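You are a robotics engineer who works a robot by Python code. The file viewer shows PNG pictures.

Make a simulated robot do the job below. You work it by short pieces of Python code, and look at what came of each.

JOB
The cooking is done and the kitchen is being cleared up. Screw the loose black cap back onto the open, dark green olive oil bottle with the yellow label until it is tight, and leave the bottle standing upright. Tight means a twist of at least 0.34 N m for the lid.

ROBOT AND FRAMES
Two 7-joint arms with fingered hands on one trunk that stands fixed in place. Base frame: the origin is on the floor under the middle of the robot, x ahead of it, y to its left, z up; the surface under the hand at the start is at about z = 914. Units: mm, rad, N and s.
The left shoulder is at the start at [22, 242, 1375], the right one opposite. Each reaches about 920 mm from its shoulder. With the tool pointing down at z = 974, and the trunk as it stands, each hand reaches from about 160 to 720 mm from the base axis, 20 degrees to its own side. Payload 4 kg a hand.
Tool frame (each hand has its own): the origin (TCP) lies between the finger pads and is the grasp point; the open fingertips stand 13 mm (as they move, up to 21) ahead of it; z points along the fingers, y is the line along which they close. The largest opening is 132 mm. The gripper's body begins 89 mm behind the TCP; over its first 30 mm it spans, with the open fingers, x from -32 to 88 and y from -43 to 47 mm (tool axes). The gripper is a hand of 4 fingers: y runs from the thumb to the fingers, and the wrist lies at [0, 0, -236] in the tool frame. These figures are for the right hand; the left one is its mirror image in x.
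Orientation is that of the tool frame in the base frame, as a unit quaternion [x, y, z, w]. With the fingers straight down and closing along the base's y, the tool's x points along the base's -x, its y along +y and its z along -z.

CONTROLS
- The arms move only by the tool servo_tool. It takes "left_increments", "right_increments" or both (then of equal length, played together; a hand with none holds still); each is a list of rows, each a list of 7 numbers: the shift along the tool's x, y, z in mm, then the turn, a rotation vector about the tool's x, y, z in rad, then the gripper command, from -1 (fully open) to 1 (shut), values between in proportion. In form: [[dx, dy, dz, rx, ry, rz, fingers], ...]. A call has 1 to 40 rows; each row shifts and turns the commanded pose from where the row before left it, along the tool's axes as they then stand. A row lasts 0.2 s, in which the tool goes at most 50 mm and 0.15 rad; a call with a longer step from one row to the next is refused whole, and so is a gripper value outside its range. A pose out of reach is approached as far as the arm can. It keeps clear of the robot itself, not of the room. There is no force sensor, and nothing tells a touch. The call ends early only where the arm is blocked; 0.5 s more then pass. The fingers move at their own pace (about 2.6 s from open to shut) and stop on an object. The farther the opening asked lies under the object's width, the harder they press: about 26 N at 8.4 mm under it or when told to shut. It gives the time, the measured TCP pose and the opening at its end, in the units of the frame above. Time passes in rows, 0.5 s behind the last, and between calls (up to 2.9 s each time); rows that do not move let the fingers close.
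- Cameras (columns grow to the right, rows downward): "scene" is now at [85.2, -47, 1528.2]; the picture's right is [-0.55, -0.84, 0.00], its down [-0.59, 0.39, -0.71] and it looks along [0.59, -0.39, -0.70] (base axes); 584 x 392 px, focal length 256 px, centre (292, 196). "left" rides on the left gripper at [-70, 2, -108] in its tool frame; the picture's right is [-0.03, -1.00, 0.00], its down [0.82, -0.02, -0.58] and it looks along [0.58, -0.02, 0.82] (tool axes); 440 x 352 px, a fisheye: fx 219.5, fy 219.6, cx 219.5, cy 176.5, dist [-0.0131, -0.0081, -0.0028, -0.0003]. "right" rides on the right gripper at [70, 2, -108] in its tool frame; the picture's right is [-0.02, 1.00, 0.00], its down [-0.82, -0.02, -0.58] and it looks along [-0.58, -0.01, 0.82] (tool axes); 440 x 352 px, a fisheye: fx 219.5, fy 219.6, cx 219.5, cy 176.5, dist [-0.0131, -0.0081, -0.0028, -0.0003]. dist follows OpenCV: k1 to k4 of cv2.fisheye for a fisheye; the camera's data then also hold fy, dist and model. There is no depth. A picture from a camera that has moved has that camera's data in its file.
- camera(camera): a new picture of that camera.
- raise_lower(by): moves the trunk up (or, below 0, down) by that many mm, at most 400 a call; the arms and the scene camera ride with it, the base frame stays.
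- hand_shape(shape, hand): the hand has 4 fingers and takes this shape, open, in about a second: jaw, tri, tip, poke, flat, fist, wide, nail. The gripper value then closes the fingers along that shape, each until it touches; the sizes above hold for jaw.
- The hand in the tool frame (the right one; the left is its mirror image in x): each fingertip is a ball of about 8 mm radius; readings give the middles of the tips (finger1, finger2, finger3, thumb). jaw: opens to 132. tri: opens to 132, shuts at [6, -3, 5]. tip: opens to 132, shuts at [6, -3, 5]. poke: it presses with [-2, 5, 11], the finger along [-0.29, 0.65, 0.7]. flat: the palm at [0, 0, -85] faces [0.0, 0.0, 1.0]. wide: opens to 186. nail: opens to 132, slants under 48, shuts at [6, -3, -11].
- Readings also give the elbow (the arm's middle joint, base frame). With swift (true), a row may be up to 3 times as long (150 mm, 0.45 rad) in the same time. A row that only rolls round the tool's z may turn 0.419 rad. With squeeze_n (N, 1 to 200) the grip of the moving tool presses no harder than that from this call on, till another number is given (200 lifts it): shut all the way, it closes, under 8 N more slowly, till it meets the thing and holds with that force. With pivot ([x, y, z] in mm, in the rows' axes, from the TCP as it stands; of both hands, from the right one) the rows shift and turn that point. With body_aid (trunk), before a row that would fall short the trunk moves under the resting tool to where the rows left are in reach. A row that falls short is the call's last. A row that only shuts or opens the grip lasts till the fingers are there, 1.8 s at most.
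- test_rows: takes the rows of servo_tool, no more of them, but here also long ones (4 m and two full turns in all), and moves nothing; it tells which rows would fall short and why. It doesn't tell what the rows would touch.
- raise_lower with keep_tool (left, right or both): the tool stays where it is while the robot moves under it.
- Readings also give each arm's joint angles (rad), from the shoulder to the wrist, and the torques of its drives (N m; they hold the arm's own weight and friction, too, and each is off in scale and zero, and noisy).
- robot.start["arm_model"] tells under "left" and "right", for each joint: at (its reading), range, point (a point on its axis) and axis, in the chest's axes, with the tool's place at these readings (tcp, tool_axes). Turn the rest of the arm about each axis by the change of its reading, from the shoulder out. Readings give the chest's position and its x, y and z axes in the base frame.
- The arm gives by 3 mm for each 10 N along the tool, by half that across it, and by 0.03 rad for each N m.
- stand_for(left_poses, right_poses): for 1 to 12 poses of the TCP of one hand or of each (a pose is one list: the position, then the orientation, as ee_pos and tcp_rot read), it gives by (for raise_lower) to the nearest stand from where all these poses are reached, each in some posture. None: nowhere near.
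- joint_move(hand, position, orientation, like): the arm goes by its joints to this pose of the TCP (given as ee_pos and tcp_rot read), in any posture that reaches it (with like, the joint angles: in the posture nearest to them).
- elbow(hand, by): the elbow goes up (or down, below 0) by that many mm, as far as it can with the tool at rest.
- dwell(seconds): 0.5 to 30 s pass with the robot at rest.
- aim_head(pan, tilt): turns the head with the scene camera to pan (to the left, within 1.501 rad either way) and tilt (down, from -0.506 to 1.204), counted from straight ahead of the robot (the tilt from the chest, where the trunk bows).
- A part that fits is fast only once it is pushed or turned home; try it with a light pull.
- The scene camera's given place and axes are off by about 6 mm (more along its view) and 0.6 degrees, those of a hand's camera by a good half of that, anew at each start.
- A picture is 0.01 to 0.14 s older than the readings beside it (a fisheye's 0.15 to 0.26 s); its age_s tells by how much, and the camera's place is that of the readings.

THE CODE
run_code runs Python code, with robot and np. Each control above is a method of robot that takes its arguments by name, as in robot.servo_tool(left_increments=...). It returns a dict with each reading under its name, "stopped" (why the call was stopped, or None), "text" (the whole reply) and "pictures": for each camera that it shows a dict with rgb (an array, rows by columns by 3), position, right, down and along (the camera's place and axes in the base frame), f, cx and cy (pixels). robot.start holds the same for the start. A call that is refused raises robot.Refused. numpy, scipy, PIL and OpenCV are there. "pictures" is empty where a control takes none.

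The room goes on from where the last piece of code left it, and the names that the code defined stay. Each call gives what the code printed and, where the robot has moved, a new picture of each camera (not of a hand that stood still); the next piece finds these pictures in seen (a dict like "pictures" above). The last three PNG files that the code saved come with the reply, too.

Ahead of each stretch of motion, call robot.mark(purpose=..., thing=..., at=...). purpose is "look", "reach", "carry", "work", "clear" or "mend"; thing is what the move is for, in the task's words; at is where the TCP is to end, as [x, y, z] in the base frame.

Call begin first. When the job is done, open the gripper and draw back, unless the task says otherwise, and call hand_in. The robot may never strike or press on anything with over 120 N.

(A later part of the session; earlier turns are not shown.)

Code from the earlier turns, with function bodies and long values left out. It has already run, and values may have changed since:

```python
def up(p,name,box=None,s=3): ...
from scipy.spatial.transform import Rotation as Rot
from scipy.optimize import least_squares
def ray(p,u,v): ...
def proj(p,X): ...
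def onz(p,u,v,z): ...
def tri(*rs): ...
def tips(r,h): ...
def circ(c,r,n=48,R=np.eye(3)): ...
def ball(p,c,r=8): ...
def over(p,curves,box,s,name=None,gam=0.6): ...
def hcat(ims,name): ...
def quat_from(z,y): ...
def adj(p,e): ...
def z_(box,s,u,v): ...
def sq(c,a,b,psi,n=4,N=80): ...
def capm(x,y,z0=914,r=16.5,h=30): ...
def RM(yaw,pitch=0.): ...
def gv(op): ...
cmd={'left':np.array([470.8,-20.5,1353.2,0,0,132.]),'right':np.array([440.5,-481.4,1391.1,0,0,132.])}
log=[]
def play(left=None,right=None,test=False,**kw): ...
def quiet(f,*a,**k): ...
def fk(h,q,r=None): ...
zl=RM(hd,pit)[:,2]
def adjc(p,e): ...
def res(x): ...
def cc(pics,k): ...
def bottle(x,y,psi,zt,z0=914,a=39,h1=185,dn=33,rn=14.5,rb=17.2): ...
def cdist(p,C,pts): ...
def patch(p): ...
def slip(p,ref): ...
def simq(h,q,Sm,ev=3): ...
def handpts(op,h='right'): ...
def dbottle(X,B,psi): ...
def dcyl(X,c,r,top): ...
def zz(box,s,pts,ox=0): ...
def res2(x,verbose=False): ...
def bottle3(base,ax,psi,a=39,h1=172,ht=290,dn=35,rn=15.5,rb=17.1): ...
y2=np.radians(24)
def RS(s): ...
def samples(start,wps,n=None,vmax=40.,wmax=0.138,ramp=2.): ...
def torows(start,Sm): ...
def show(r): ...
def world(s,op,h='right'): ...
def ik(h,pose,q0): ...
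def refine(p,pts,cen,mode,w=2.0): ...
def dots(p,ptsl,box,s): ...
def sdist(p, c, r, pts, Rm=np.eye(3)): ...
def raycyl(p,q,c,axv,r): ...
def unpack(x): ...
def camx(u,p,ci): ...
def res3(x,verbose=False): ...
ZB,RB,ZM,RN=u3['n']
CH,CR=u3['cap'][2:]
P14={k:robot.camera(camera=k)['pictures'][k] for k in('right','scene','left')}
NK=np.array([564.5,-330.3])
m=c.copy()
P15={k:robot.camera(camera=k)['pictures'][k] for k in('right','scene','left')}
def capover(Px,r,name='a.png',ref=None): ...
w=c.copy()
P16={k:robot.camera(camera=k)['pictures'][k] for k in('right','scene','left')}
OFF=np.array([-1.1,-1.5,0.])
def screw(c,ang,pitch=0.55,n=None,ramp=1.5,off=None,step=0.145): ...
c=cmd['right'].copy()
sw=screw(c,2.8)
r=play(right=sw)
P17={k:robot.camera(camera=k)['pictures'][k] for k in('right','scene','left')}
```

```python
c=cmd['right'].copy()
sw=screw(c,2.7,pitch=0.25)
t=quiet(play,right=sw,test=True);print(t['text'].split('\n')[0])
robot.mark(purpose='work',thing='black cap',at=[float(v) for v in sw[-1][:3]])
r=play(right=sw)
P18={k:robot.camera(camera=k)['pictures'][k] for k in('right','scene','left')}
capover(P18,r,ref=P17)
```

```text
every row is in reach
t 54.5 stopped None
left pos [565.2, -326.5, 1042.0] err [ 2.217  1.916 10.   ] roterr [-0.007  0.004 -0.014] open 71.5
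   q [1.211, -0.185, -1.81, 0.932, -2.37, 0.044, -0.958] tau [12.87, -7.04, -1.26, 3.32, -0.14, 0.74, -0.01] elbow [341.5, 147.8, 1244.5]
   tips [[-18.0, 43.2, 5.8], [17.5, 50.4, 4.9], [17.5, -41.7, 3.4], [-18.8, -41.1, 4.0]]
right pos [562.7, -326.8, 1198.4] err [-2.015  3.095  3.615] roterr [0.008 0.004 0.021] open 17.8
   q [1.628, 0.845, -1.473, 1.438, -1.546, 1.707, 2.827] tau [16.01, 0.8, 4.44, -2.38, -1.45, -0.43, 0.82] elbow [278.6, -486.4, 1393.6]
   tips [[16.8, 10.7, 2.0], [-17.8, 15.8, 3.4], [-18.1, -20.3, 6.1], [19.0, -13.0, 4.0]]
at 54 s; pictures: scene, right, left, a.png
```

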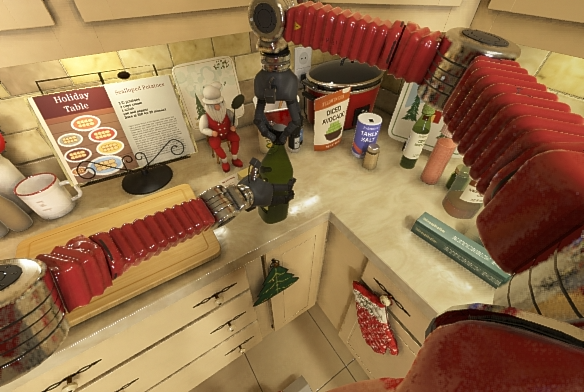

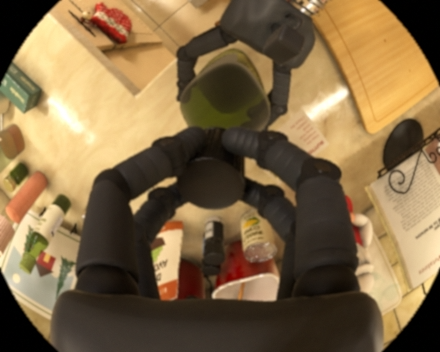

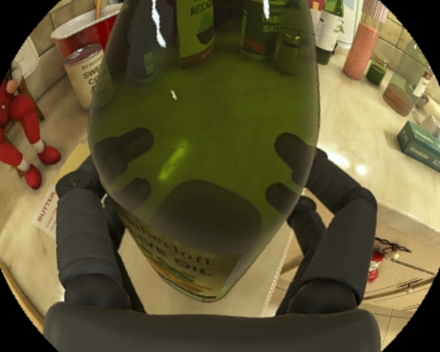

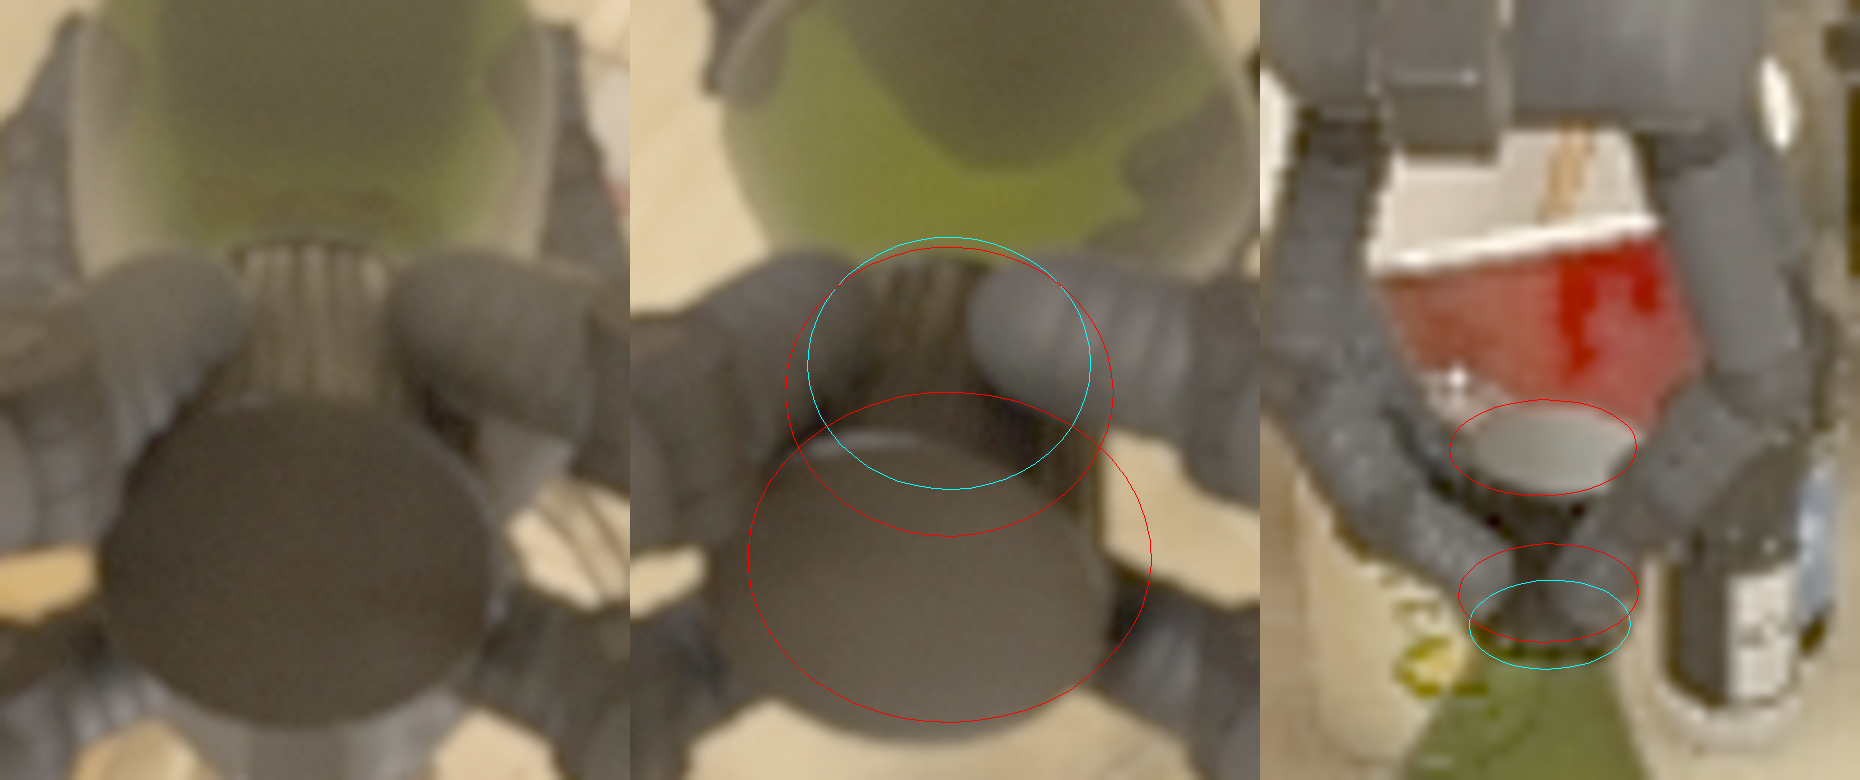

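```python
r18=log[-1]
M0=bottle3([*NK,914],[0,0,1],y2)
hcat([over(cc(P17,'scene'),M0,(240,110,320,235),8,gam=.55),over(cc(P18,'scene'),M0,(240,110,320,235),8,gam=.55)],'a.png')
hcat([over(cc(P17,'left'),M0,(60,0,380,330),3,gam=.6),over(cc(P18,'left'),M0,(60,0,380,330),3,gam=.6)],'b.png')
hcat([over(cc(P18,'right'),M0,(150,0,330,220),5,gam=.55)],'c.png')
```

```text
at 54 s; pictures: a.png, b.png, c.png
```

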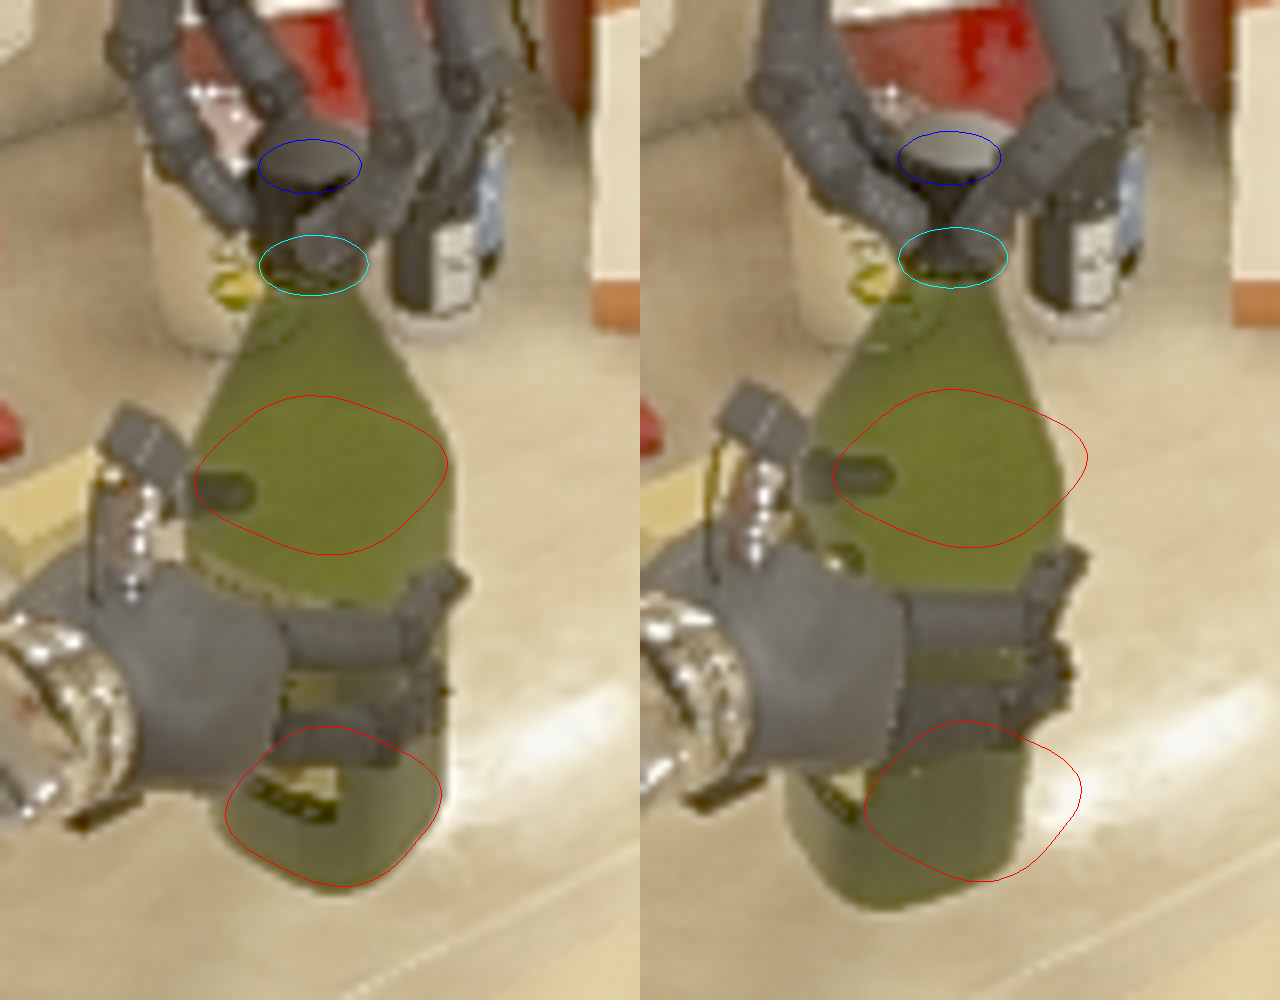

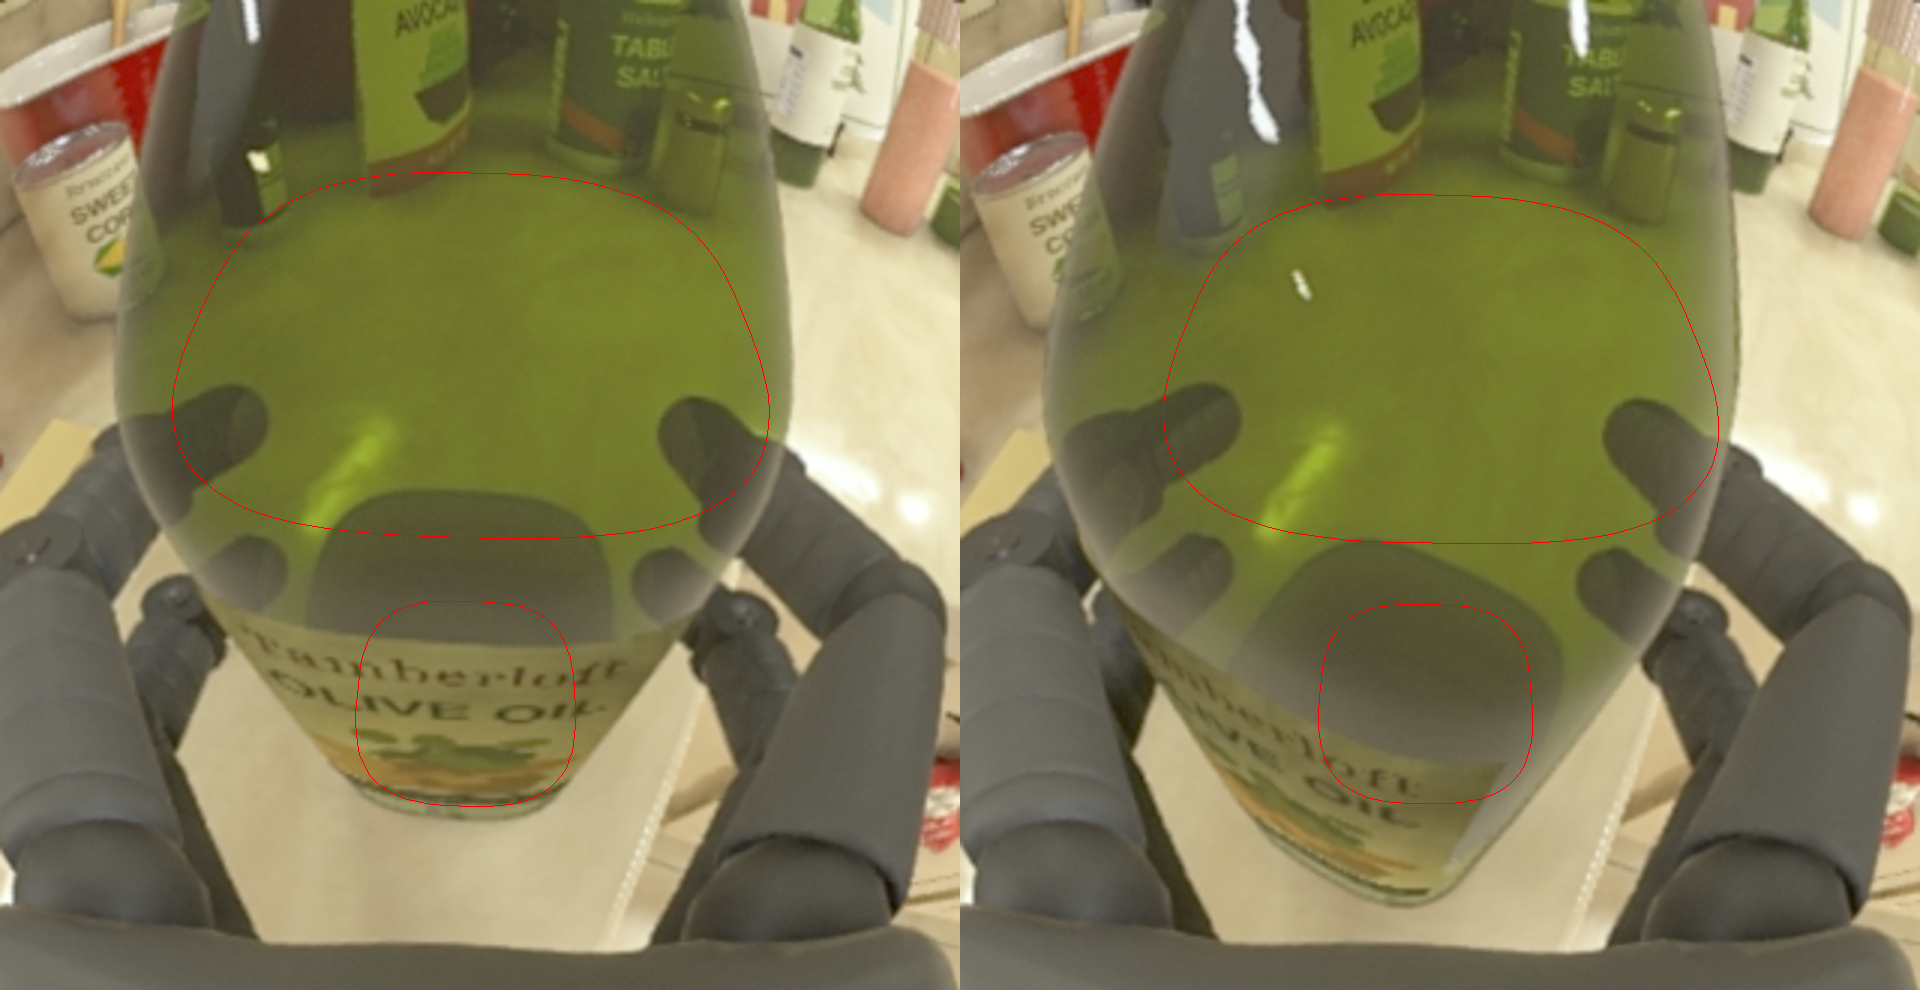

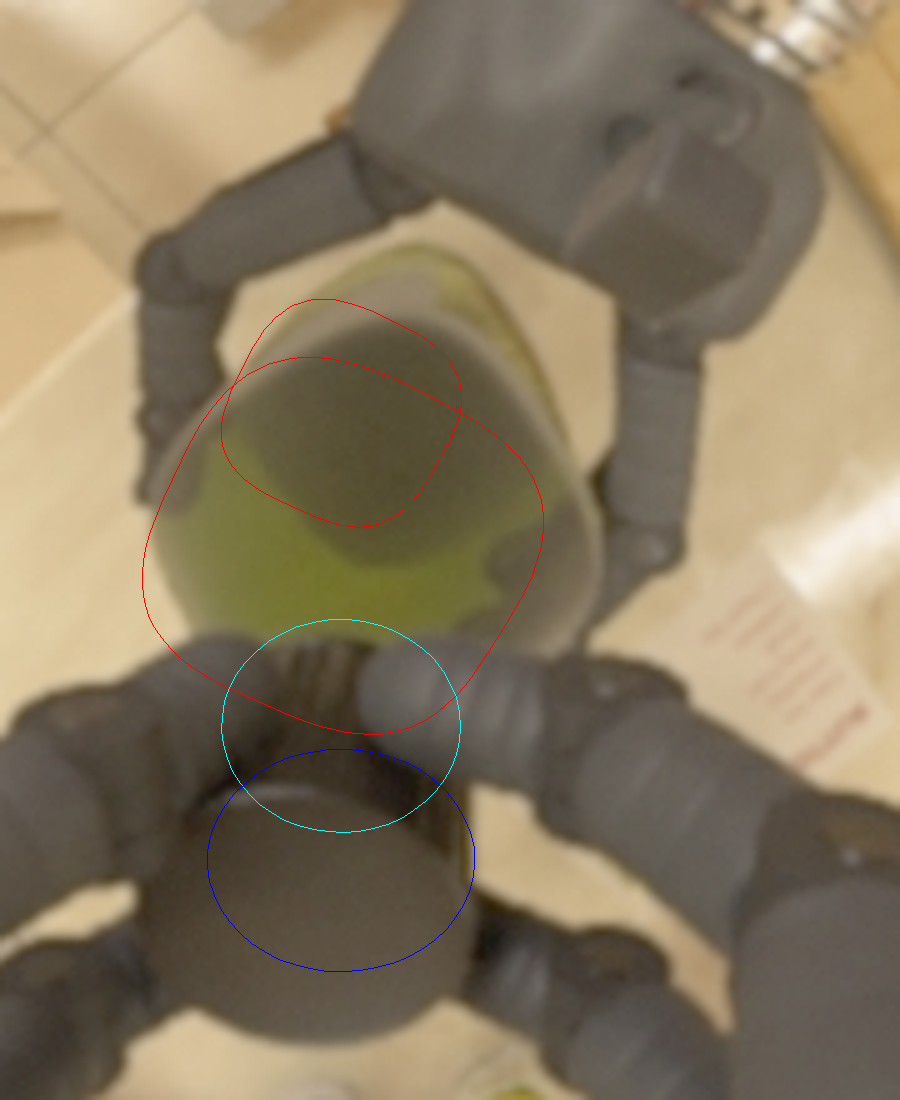

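```python
def sdf(Xl,a,n):
    z=Xl[:,2];r3=(abs(Xl[:,:2])**n).sum(1)**(1/n)
    dr=r3-a;dz=-z;k=3.
    return np.hypot(np.maximum(dr+k,0),np.maximum(dz+k,0))+np.minimum(np.maximum(dr+k,dz+k),0)-k
def silres(p,pts,base,Rb,a,n):
    out=[]
    for q in pts:
        o,d=ray(p,*q);t=np.arange(40,950,.5);Xl=(o+t[:,None]*d-base)@Rb
        v=sdf(Xl,a,n)+np.maximum(Xl[:,2]-165,0)*3;i=np.argmin(v);out.append(v[i]*p['f']/t[i])
    return np.array(out)
D17=[(cc(P17,'scene'),zz((240,110),8,[(216,820),(250,868),(335,894),(400,868),(446,815),(449,740),(455,520),(186,530)]),.6),
     (cc(P17,'left'),zz((60,0),3,[(355,792),(400,815),(460,822),(530,815),(565,790),(280,700),(640,690),(215,615)]),1.5)]
D18=[(cc(P18,'scene'),zz((240,110),8,[(786,800),(803,860),(840,898),(880,909),(950,893),(1005,868),(1022,820),(1027,760),(1064,530),(793,520)],640),.6),
     (cc(P18,'left'),zz((60,0),3,[(1150,690),(1210,785),(1270,858),(1340,890),(1405,907),(1450,888),(1520,815),(1600,720)],960),1.5),
     (cc(P18,'right'),zz((150,0),5,[(415,243),(360,262),(300,305),(465,265),(510,330),(550,410),(245,365)]),1.)]
bx=(165,85)
top18=zz(bx,6,[(707,590),(1107,590),(905,744),(790,712),(1040,712),(900,432),(1000,455)],630)
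def fitb(x,D,tops=None,pr=None):
    Rb=Rot.from_rotvec([x[3],x[4],0]).as_matrix()@Rot.from_euler('z',x[5]).as_matrix()
    r=[silres(p,pts,x[:3],Rb,x[6],x[7])/s for p,pts,s in D]
    if tops is not None: r.append(sdist(cc(P18,'right'),x[:3]+x[8]*Rb[:,2],CR,tops,Rb)/.7)
    return np.concatenate(r),Rb
f=lambda y:fitb(np.r_[y[:2],914,0,0,y[2:5],0],D17)[0]
s17=least_squares(f,[564,-329,y2,40,3],diff_step=1e-3,x_scale=[1,1,.02,1,.2]);print(s17.x,s17.cost)
aa,nn=s17.x[3:5]
def f(y):
    r_,Rb=fitb(np.r_[y[:6],aa,nn,y[6]],D18,top18)
    low=(sq([0,0,0],aa-3,aa-3,0,nn)@Rb.T+y[:3])[:,2].min()
    return np.r_[r_,(low-914)/1.,(y[6]-294)/2]
y0=np.r_[558,-300,918,.1,0.02,y2-.5,294];scl=np.array([1,1,1,.005,.005,.02,1])
s18=least_squares(lambda v:f(y0+v*scl),np.ones(7),diff_step=.05);yb=y0+s18.x*scl;print(yb,s18.cost)
Rb=fitb(np.r_[yb[:6],aa,nn,yb[6]],D18)[1];print('tilt',np.degrees(np.arccos(Rb[2,2])),'axis',Rb[:,2],'top',yb[:3]+yb[6]*Rb[:,2],'yaw',np.degrees(yb[5]))
M1=bottle3(yb[:3],Rb[:,2],yb[5],a=aa)+[(circ(yb[:3]+yb[6]*Rb[:,2],CR,R=Rb),'yellow')]
hcat([over(cc(P18,'scene'),M1,(240,110,320,235),7,gam=.55),over(cc(P18,'right'),M1,(150,0,330,220),4,gam=.55),over(cc(P18,'left'),M1,(80,40,340,330),3,gam=.6)],'a.png')
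```

```text
[ 566.242 -328.835    0.384   44.363    2.732] 2.7248724522884564
[ 568.207 -298.852  919.075    0.121   -0.018    0.032  296.621] 43.77127995477743
tilt 6.986457221892075 axis [-0.018 -0.12   0.993] top [ 562.861 -334.534 1213.494] yaw 1.8423926542556872
at 54 s; pictures: none, as the robot has not moved
```

```python
aa,nn=41.,3.
D18b=[D18[0],(D18[1][0],D18[1][1],4.),D18[2]]
def f(y):
    r_,Rb=fitb(np.r_[y[:6],aa,nn,y[6]],D18b,top18)
    low=(sq([0,0,0],aa-3,aa-3,0,nn)@Rb.T+y[:3])[:,2].min()
    return np.r_[r_,(low-914)/1.,(y[6]-294)/2]
s18=least_squares(lambda v:f(y0+v*scl),np.ones(7),diff_step=.05);yb=y0+s18.x*scl;print(yb,s18.cost,s18.fun.round(1))
Rb=fitb(np.r_[yb[:6],aa,nn,yb[6]],D18)[1];print('tilt',np.degrees(np.arccos(Rb[2,2])),'axis',Rb[:,2],'top',yb[:3]+yb[6]*Rb[:,2],'yaw',np.degrees(yb[5]))
M1=bottle3(yb[:3],Rb[:,2],yb[5],a=aa)+[(circ(yb[:3]+yb[6]*Rb[:,2],CR,R=Rb),'yellow')]
hcat([over(cc(P18,'scene'),M1,(240,110,320,235),7,gam=.55),over(cc(P18,'right'),M1,(150,0,310,220),4,gam=.55),over(cc(P18,'left'),M1,(80,40,340,330),3,gam=.6)],'a.png')
```

```text
[ 565.034 -298.637  918.397    0.121   -0.007   -0.021  297.373] 24.94824887404779 [ 0.7  1.9  1.4  0.4 -0.2  0.2 -0.1 -0.7  0.3  1.1  2.5  2.1  1.7  1.   0.7  0.1  0.6  1.4 -0.7 -0.3  0.4 -1.8 -3.2 -2.1  0.5 -0.7 -0.2  0.3  1.3 -0.5 -0.1
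  0.6 -0.2  1.7]
tilt 6.933149502861636 axis [-0.007 -0.12   0.993] top [ 562.853 -334.467 1213.595] yaw -1.227301438870387
at 54 s; pictures: a.png
```

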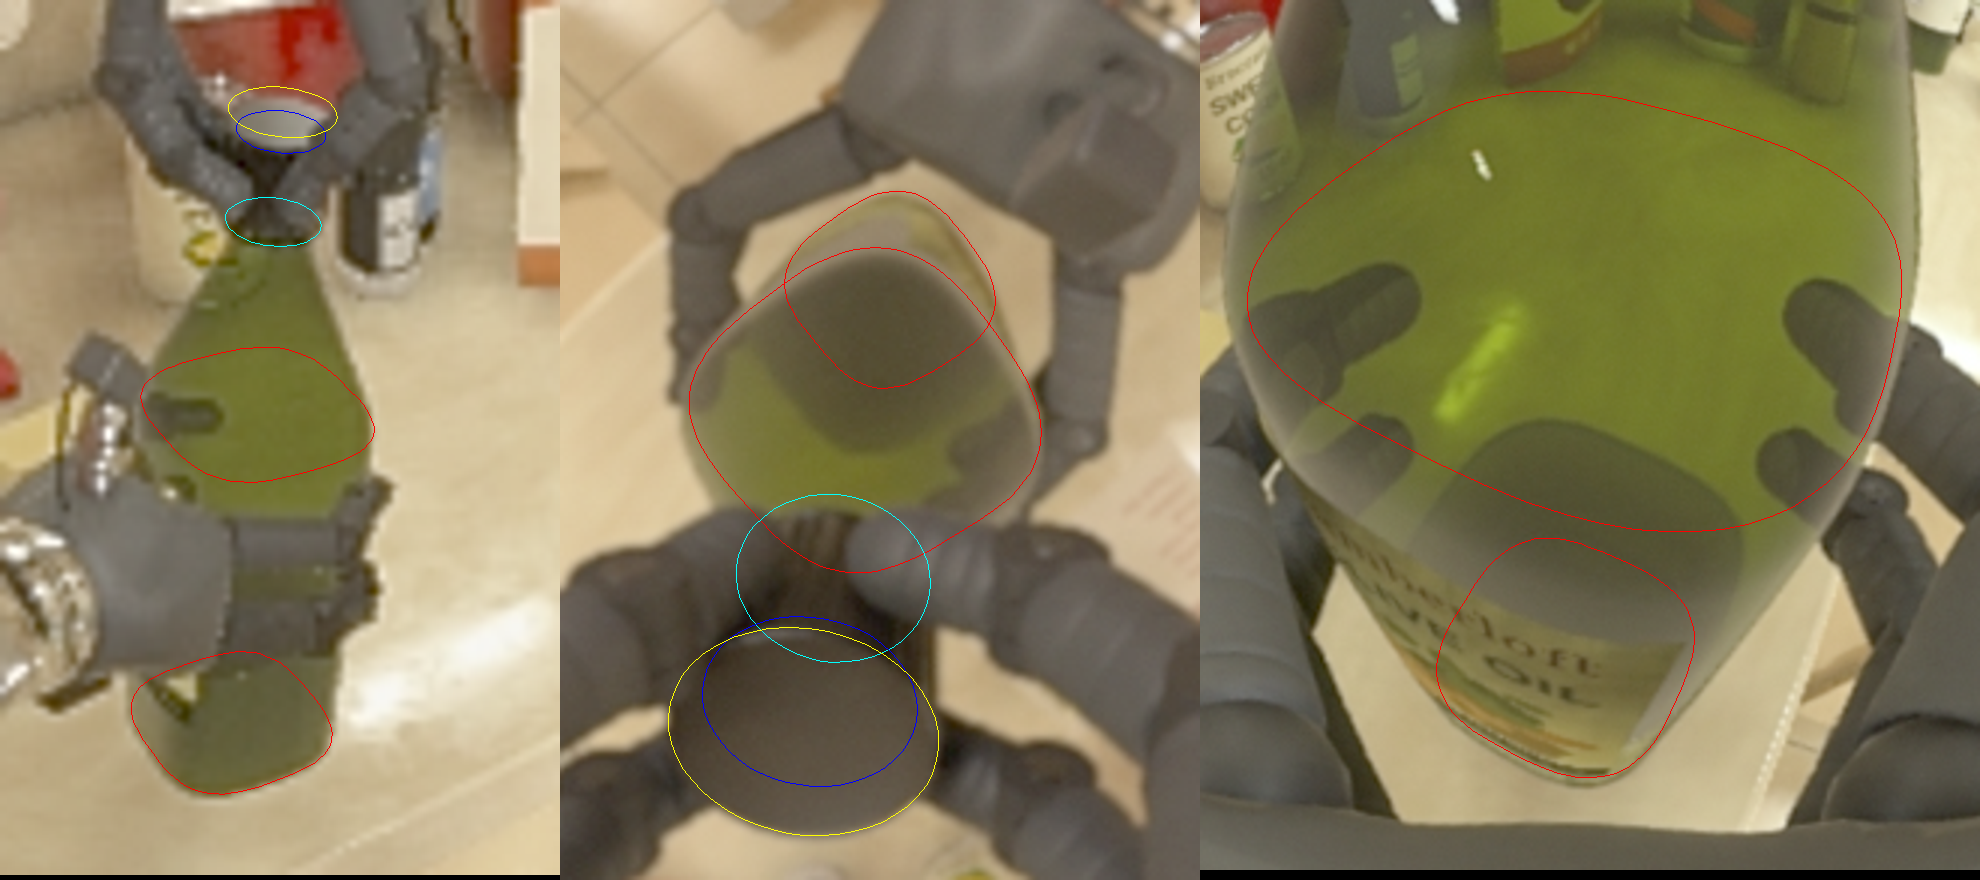

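```python
l=cmd['left'].copy();lo_=l.copy();lo_[5]=128;lo_[2]+=3
lb=lo_.copy();lb[:3]=l[:3]-135*zl;lb[5]=132
sl=samples(lo_,[lb],vmax=28,ramp=2)
l1=l.copy();l1[5]=128
t=quiet(play,left=np.vstack([l1,sl]),test=True);print(t['text'].split('\n')[0])
robot.mark(purpose='clear',thing='olive oil bottle',at=[float(v) for v in lb[:3]])
r=play(left=np.array([l1]))
if r['left_opening']>115 and 'fall short' not in t['text']:
    r=play(left=sl)
P19={k:robot.camera(camera=k)['pictures'][k] for k in('right','scene','left')}
hcat([over(cc(P19,'scene'),M1,(240,110,320,235),7,gam=.55),over(cc(P19,'right'),M1,(150,0,310,220),4,gam=.55),over(cc(P19,'left'),M1,(110,0,330,260),3,gam=.6)],'a.png')
```

```text
every row is in reach
t 56.4 stopped None
left pos [561.9, -327.9, 1035.2] err [-1.083  0.516  3.2  ] roterr [-0.004 -0.003  0.   ] open 128.8
   q [1.164, -0.182, -1.742, 0.939, -2.431, 0.089, -0.983] tau [23.12, -7.87, 5.36, 3.1, -0.28, -0.68, -0.02] elbow [332.7, 147.9, 1233.2]
   tips [[-18.2, 72.0, 5.0], [17.7, 73.4, 5.8], [18.2, -71.2, 5.0], [-19.2, -72.7, 5.4]]
right pos [564.2, -328.9, 1199.5] err [-0.515  0.995  4.715] roterr [ 0.004  0.001 -0.002] open 17.5
   q [1.63, 0.843, -1.475, 1.435, -1.55, 1.707, 2.848] tau [16.84, 0.31, 5.27, -0.44, -0.26, 0.28, 0.12] elbow [278.6, -486.4, 1393.6]
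   tips [[17.4, 12.5, 2.1], [-17.4, 15.8, 4.1], [-18.1, -20.3, 6.1], [19.4, -12.1, 4.0]]
t 58.3 stopped None
left pos [512.5, -213.0, 1085.8] err [0.428 1.068 3.228] roterr [-0.002 -0.004  0.001] open 130.9
   q [1.065, 0.248, -1.508, 1.614, -2.608, 0.394, -0.99] tau [21.8, -5.24, 6.39, 5.34, -0.53, -0.6, 0.0] elbow [329.4, 300.4, 1205.7]
   tips [[-18.0, 73.3, 4.9], [17.7, 73.4, 5.8], [17.6, -74.3, 4.9], [-17.1, -74.3, 4.5]]
right pos [564.2, -328.8, 1199.5] err [-0.515  1.095  4.715] roterr [ 0.004  0.001 -0.002] open 17.5
   q [1.63, 0.843, -1.475, 1.435, -1.55, 1.707, 2.848] tau [16.8, 0.45, 5.03, -0.36, -0.25, 0.26, 0.13] elbow [278.6, -486.4, 1393.6]
   tips [[17.4, 12.5, 2.1], [-17.4, 15.8, 4.1], [-18.1, -20.3, 6.1], [18.9, -12.2, 3.2]]
at 58 s; pictures: scene, left, a.png
```

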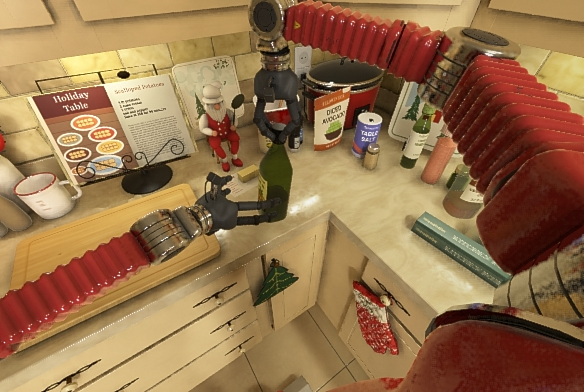

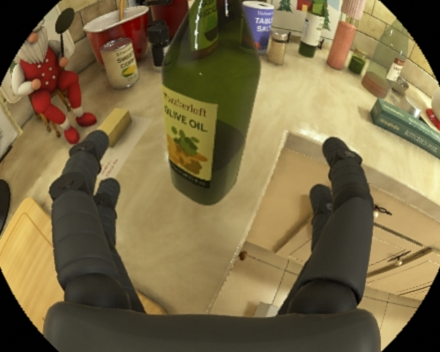

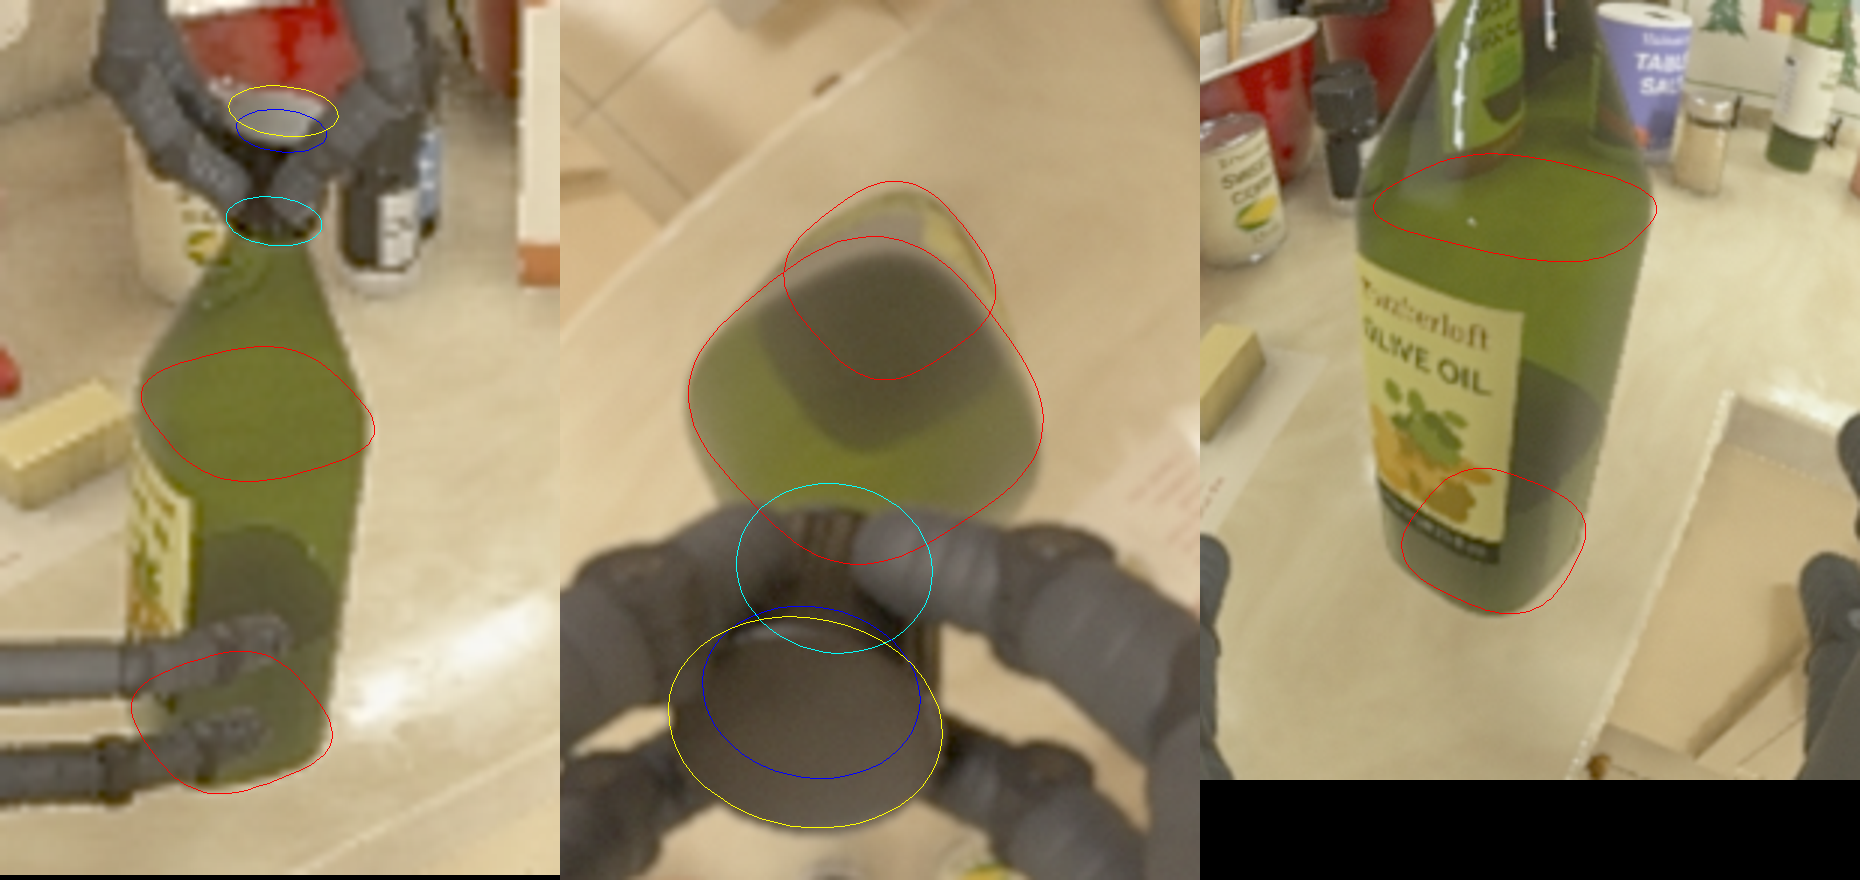

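```python
r19=log[-1]
D19=[(cc(P19,'scene'),zz((240,110),7,[(133,470),(126,620),(126,740),(235,783),(290,767),(328,735),(338,660),(352,560),(366,450)]),.6),
     (cc(P19,'left'),zz((110,0),3,[(1357,240),(1366,400),(1388,560),(1430,597),(1492,616),(1545,597),(1582,555),(1612,420),(1648,240)],1200),1.5),
     (cc(P19,'right'),zz((150,0),4,[(895,193),(840,208),(790,255),(945,208),(985,270),(1015,345),(735,325)],560),1.)]
top19=zz((150,0),4,[(673,722),(940,730),(812,829),(730,800),(895,805),(800,624)],560)
def f(y):
    Rb=Rot.from_rotvec([y[3],y[4],0]).as_matrix()@Rot.from_euler('z',y[5]).as_matrix()
    r_=[silres(p,pts,y[:3],Rb,y[7],nn)/s for p,pts,s in D19]+[sdist(cc(P19,'right'),y[:3]+y[6]*Rb[:,2],CR,top19,Rb)/.7]
    low=(sq([0,0,0],y[7]-3,y[7]-3,0,nn)@Rb.T+y[:3])[:,2].min()
    return np.r_[np.concatenate(r_),(low-914)/1.,(y[6]-294)/2,(y[7]-41)/1]
y0=np.r_[yb,41];scl=np.array([1,1,1,.005,.005,.02,1,1])
s19=least_squares(lambda v:f(y0+(v-1)*scl),np.ones(8),diff_step=.05);yc=y0+(s19.x-1)*scl;print(yc,s19.cost,s19.fun.round(1))
Rb=Rot.from_rotvec([yc[3],yc[4],0]).as_matrix()@Rot.from_euler('z',yc[5]).as_matrix()
tp=yc[:3]+yc[6]*Rb[:,2];gp=tp-16*Rb[:,2]
print('tilt',np.degrees(np.arccos(Rb[2,2])),'axis',Rb[:,2],'top',tp,'grip',gp,'yaw',np.degrees(yc[5]),'move',yc[:2]-gp[:2])
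print('grip in tool',Rot.from_quat(r19['right_tcp_rot']).as_matrix().T@(gp-r19['right_ee_pos']))
M1=bottle3(yc[:3],Rb[:,2],yc[5],a=yc[7])+[(circ(tp,CR,R=Rb),'yellow')]
hcat([over(cc(P19,'scene'),M1,(240,110,320,235),7,gam=.55),over(cc(P19,'right'),M1,(150,0,310,220),4,gam=.55),over(cc(P19,'left'),M1,(110,0,330,260),3,gam=.6)],'a.png')
```

```text
[ 570.343 -297.624  918.33     0.132   -0.018   -0.191  294.436   42.165] 23.554459141954204 [ 0.5  0.4  2.6 -0.3 -0.8  0.7  0.4  0.  -0.7  1.2  1.5  1.4  1.6  0.3  1.3  1.7  0.8 -0.2 -0.6  1.4  0.  -2.  -2.6 -1.7 -1.9  0.8  0.6  0.8 -0.3 -1.  -0.
 -0.9  0.2  1.2]
tilt 7.629374418800527 axis [-0.018 -0.132  0.991] top [ 565.12  -336.365 1210.16 ] grip [ 565.403 -334.259 1194.301] yaw -10.950682237969605 move [ 4.94  36.635]
grip in tool [-4.397 -3.49   5.174]
at 58 s; pictures: a.png
```

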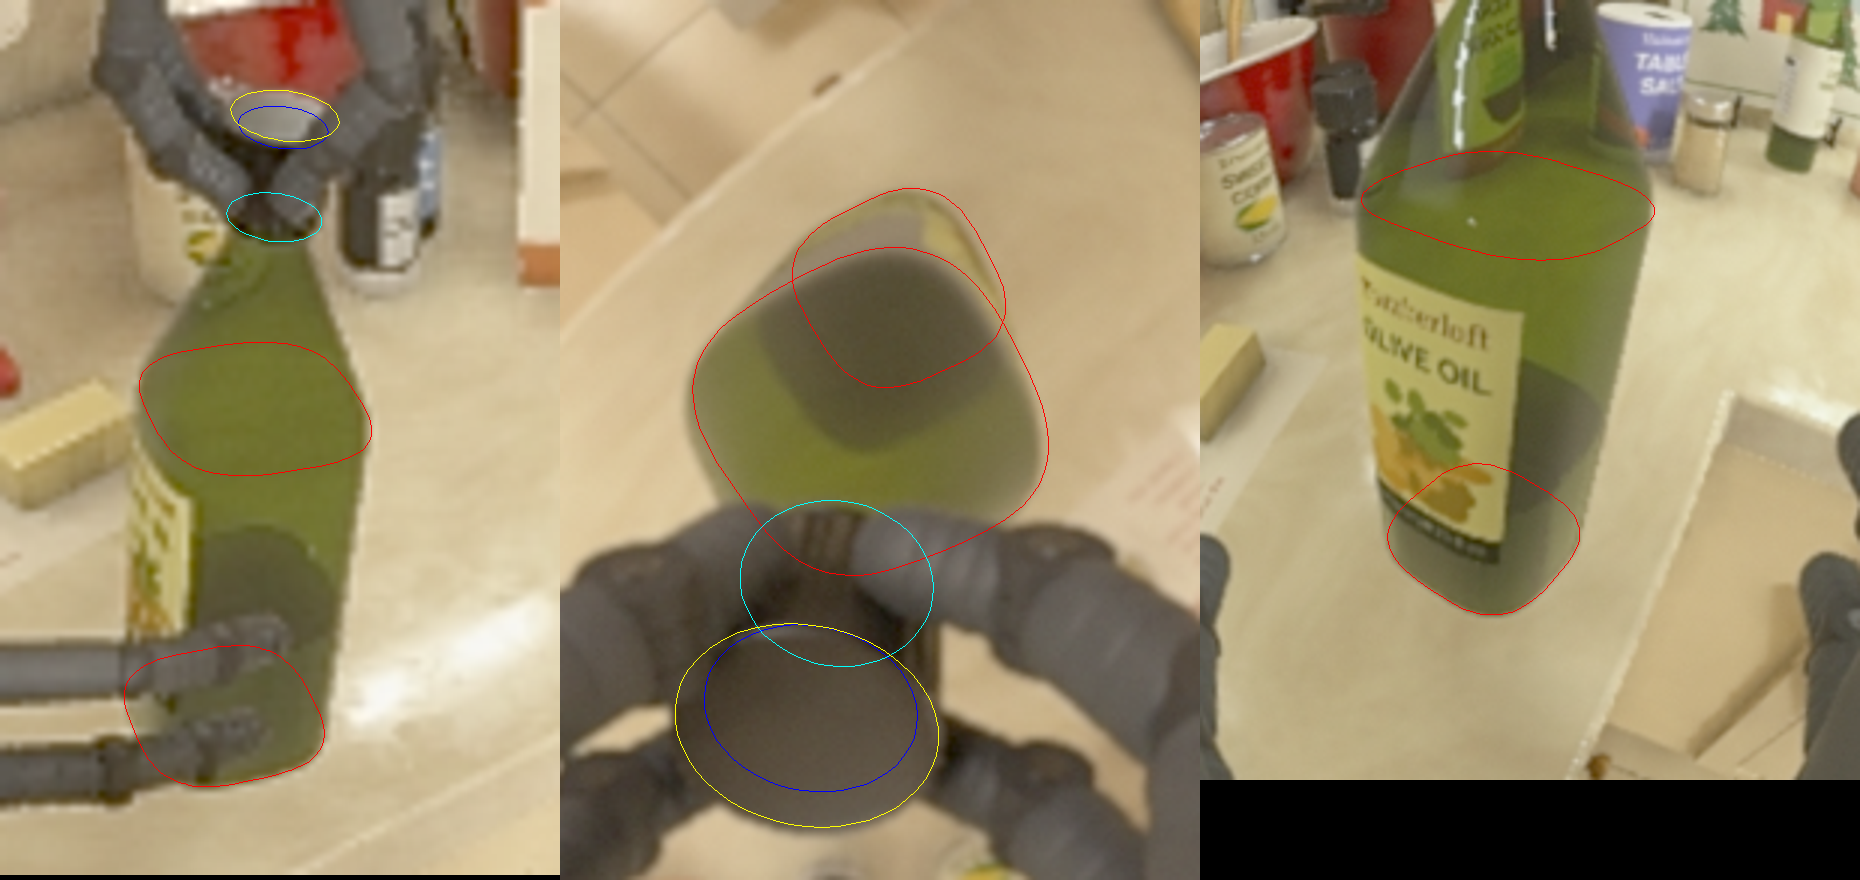

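```python
c=cmd['right'].copy();w=c.copy();w[:2]+=[4,33.5]
robot.mark(purpose='mend',thing='olive oil bottle',at=[float(v) for v in w[:3]])
r=play(right=samples(c,[w],n=8,ramp=3))
P20={k:robot.camera(camera=k)['pictures'][k] for k in('right','scene','left')}
B2=np.array([569.,-297.5])
M1=bottle3([*B2,914],[0,0,1],np.radians(-8),a=41.5)+[(circ([*B2,914+294],CR),'yellow')]
hcat([over(cc(P20,'scene'),M1,(230,115,310,240),7,gam=.55),over(cc(P20,'right'),M1,(140,20,300,230),4,gam=.55),over(cc(P20,'left'),M1,(90,0,310,260),3,gam=.6)],'a.png')
```

```text
t 60.4 stopped None
left pos [510.9, -214.0, 1085.1] err [-1.172  0.068  2.528] roterr [-0.003 -0.004 -0.001] open 130.9
   q [1.065, 0.248, -1.508, 1.62, -2.608, 0.398, -0.99] tau [21.42, -4.4, 6.54, 4.75, -0.41, -0.68, -0.12] elbow [330.0, 301.3, 1202.9]
   tips [[-18.0, 73.3, 4.9], [17.7, 73.4, 5.8], [17.6, -74.3, 4.9], [-17.1, -74.3, 4.5]]
right pos [568.1, -295.7, 1197.8] err [-0.615  0.695  3.015] roterr [-0.005 -0.002 -0.002] open 16.8
   q [1.651, 0.784, -1.508, 1.442, -1.538, 1.695, 2.918] tau [18.18, -0.23, 6.2, -0.58, 0.21, 0.07, 0.1] elbow [293.5, -469.3, 1393.7]
   tips [[19.4, 12.6, 4.3], [-18.1, 16.0, 4.9], [-17.5, -18.4, 4.4], [19.5, -11.2, 2.6]]
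at 60 s; pictures: scene, right, a.png
```

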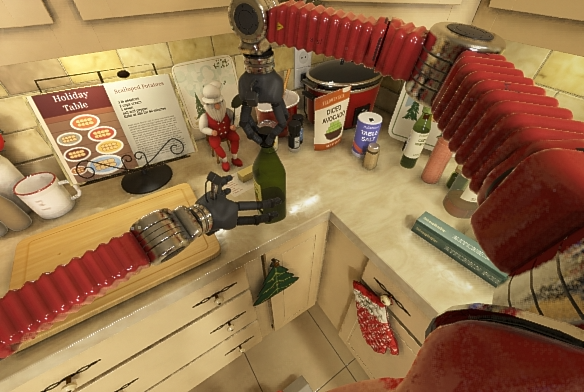

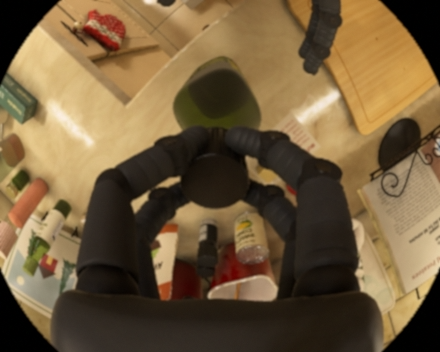

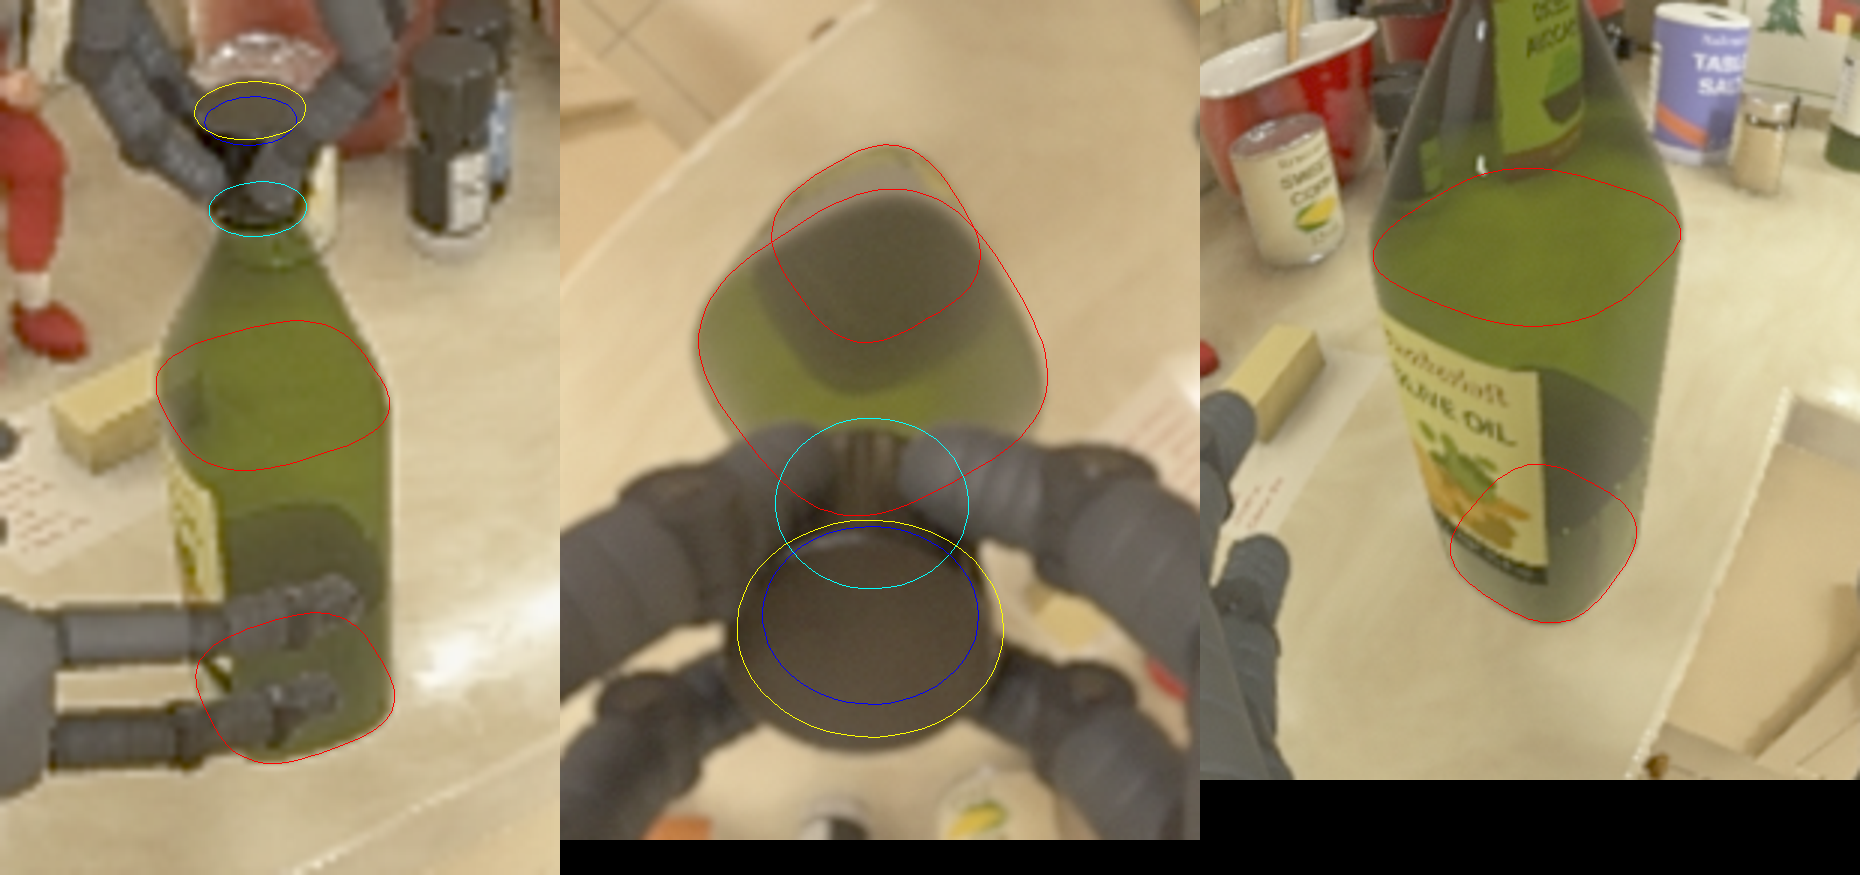

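```python
c=cmd['right'].copy();w=c.copy();w[2]=1207
robot.mark(purpose='carry',thing='olive oil bottle',at=[499,-518,1197])
r=play(right=samples(c,[w],n=4,ramp=2))
P21={k:robot.camera(camera=k)['pictures'][k] for k in('right','scene','left')}
hcat([over(P20['right'],[],(165,50,275,220),5,gam=.5),over(P21['right'],[],(165,50,275,220),5,gam=.5),over(cc(P21,'left'),M1,(130,0,290,230),4,gam=.6)],'a.png')
```

```text
t 61.6 stopped None
left pos [512.0, -214.2, 1084.2] err [-0.072 -0.132  1.628] roterr [-0.001 -0.002  0.002] open 130.9
   q [1.066, 0.25, -1.508, 1.62, -2.608, 0.398, -0.99] tau [22.85, -4.01, 5.73, 4.48, -0.27, -0.66, -0.08] elbow [330.0, 301.3, 1202.9]
   tips [[-18.0, 73.3, 4.9], [17.7, 73.4, 5.8], [17.6, -74.3, 4.9], [-17.1, -74.3, 4.5]]
right pos [569.7, -296.0, 1205.4] err [ 0.985  0.395 -1.6  ] roterr [-0.001  0.003 -0.004] open 16.7
   q [1.663, 0.78, -1.499, 1.436, -1.529, 1.71, 2.916] tau [23.66, -0.89, 9.44, -0.65, 0.25, 0.16, 0.05] elbow [292.7, -468.0, 1400.8]
   tips [[19.4, 12.6, 4.3], [-18.1, 16.0, 4.9], [-17.5, -18.4, 4.4], [19.5, -11.2, 2.6]]
at 62 s; pictures: scene, right, a.png
```

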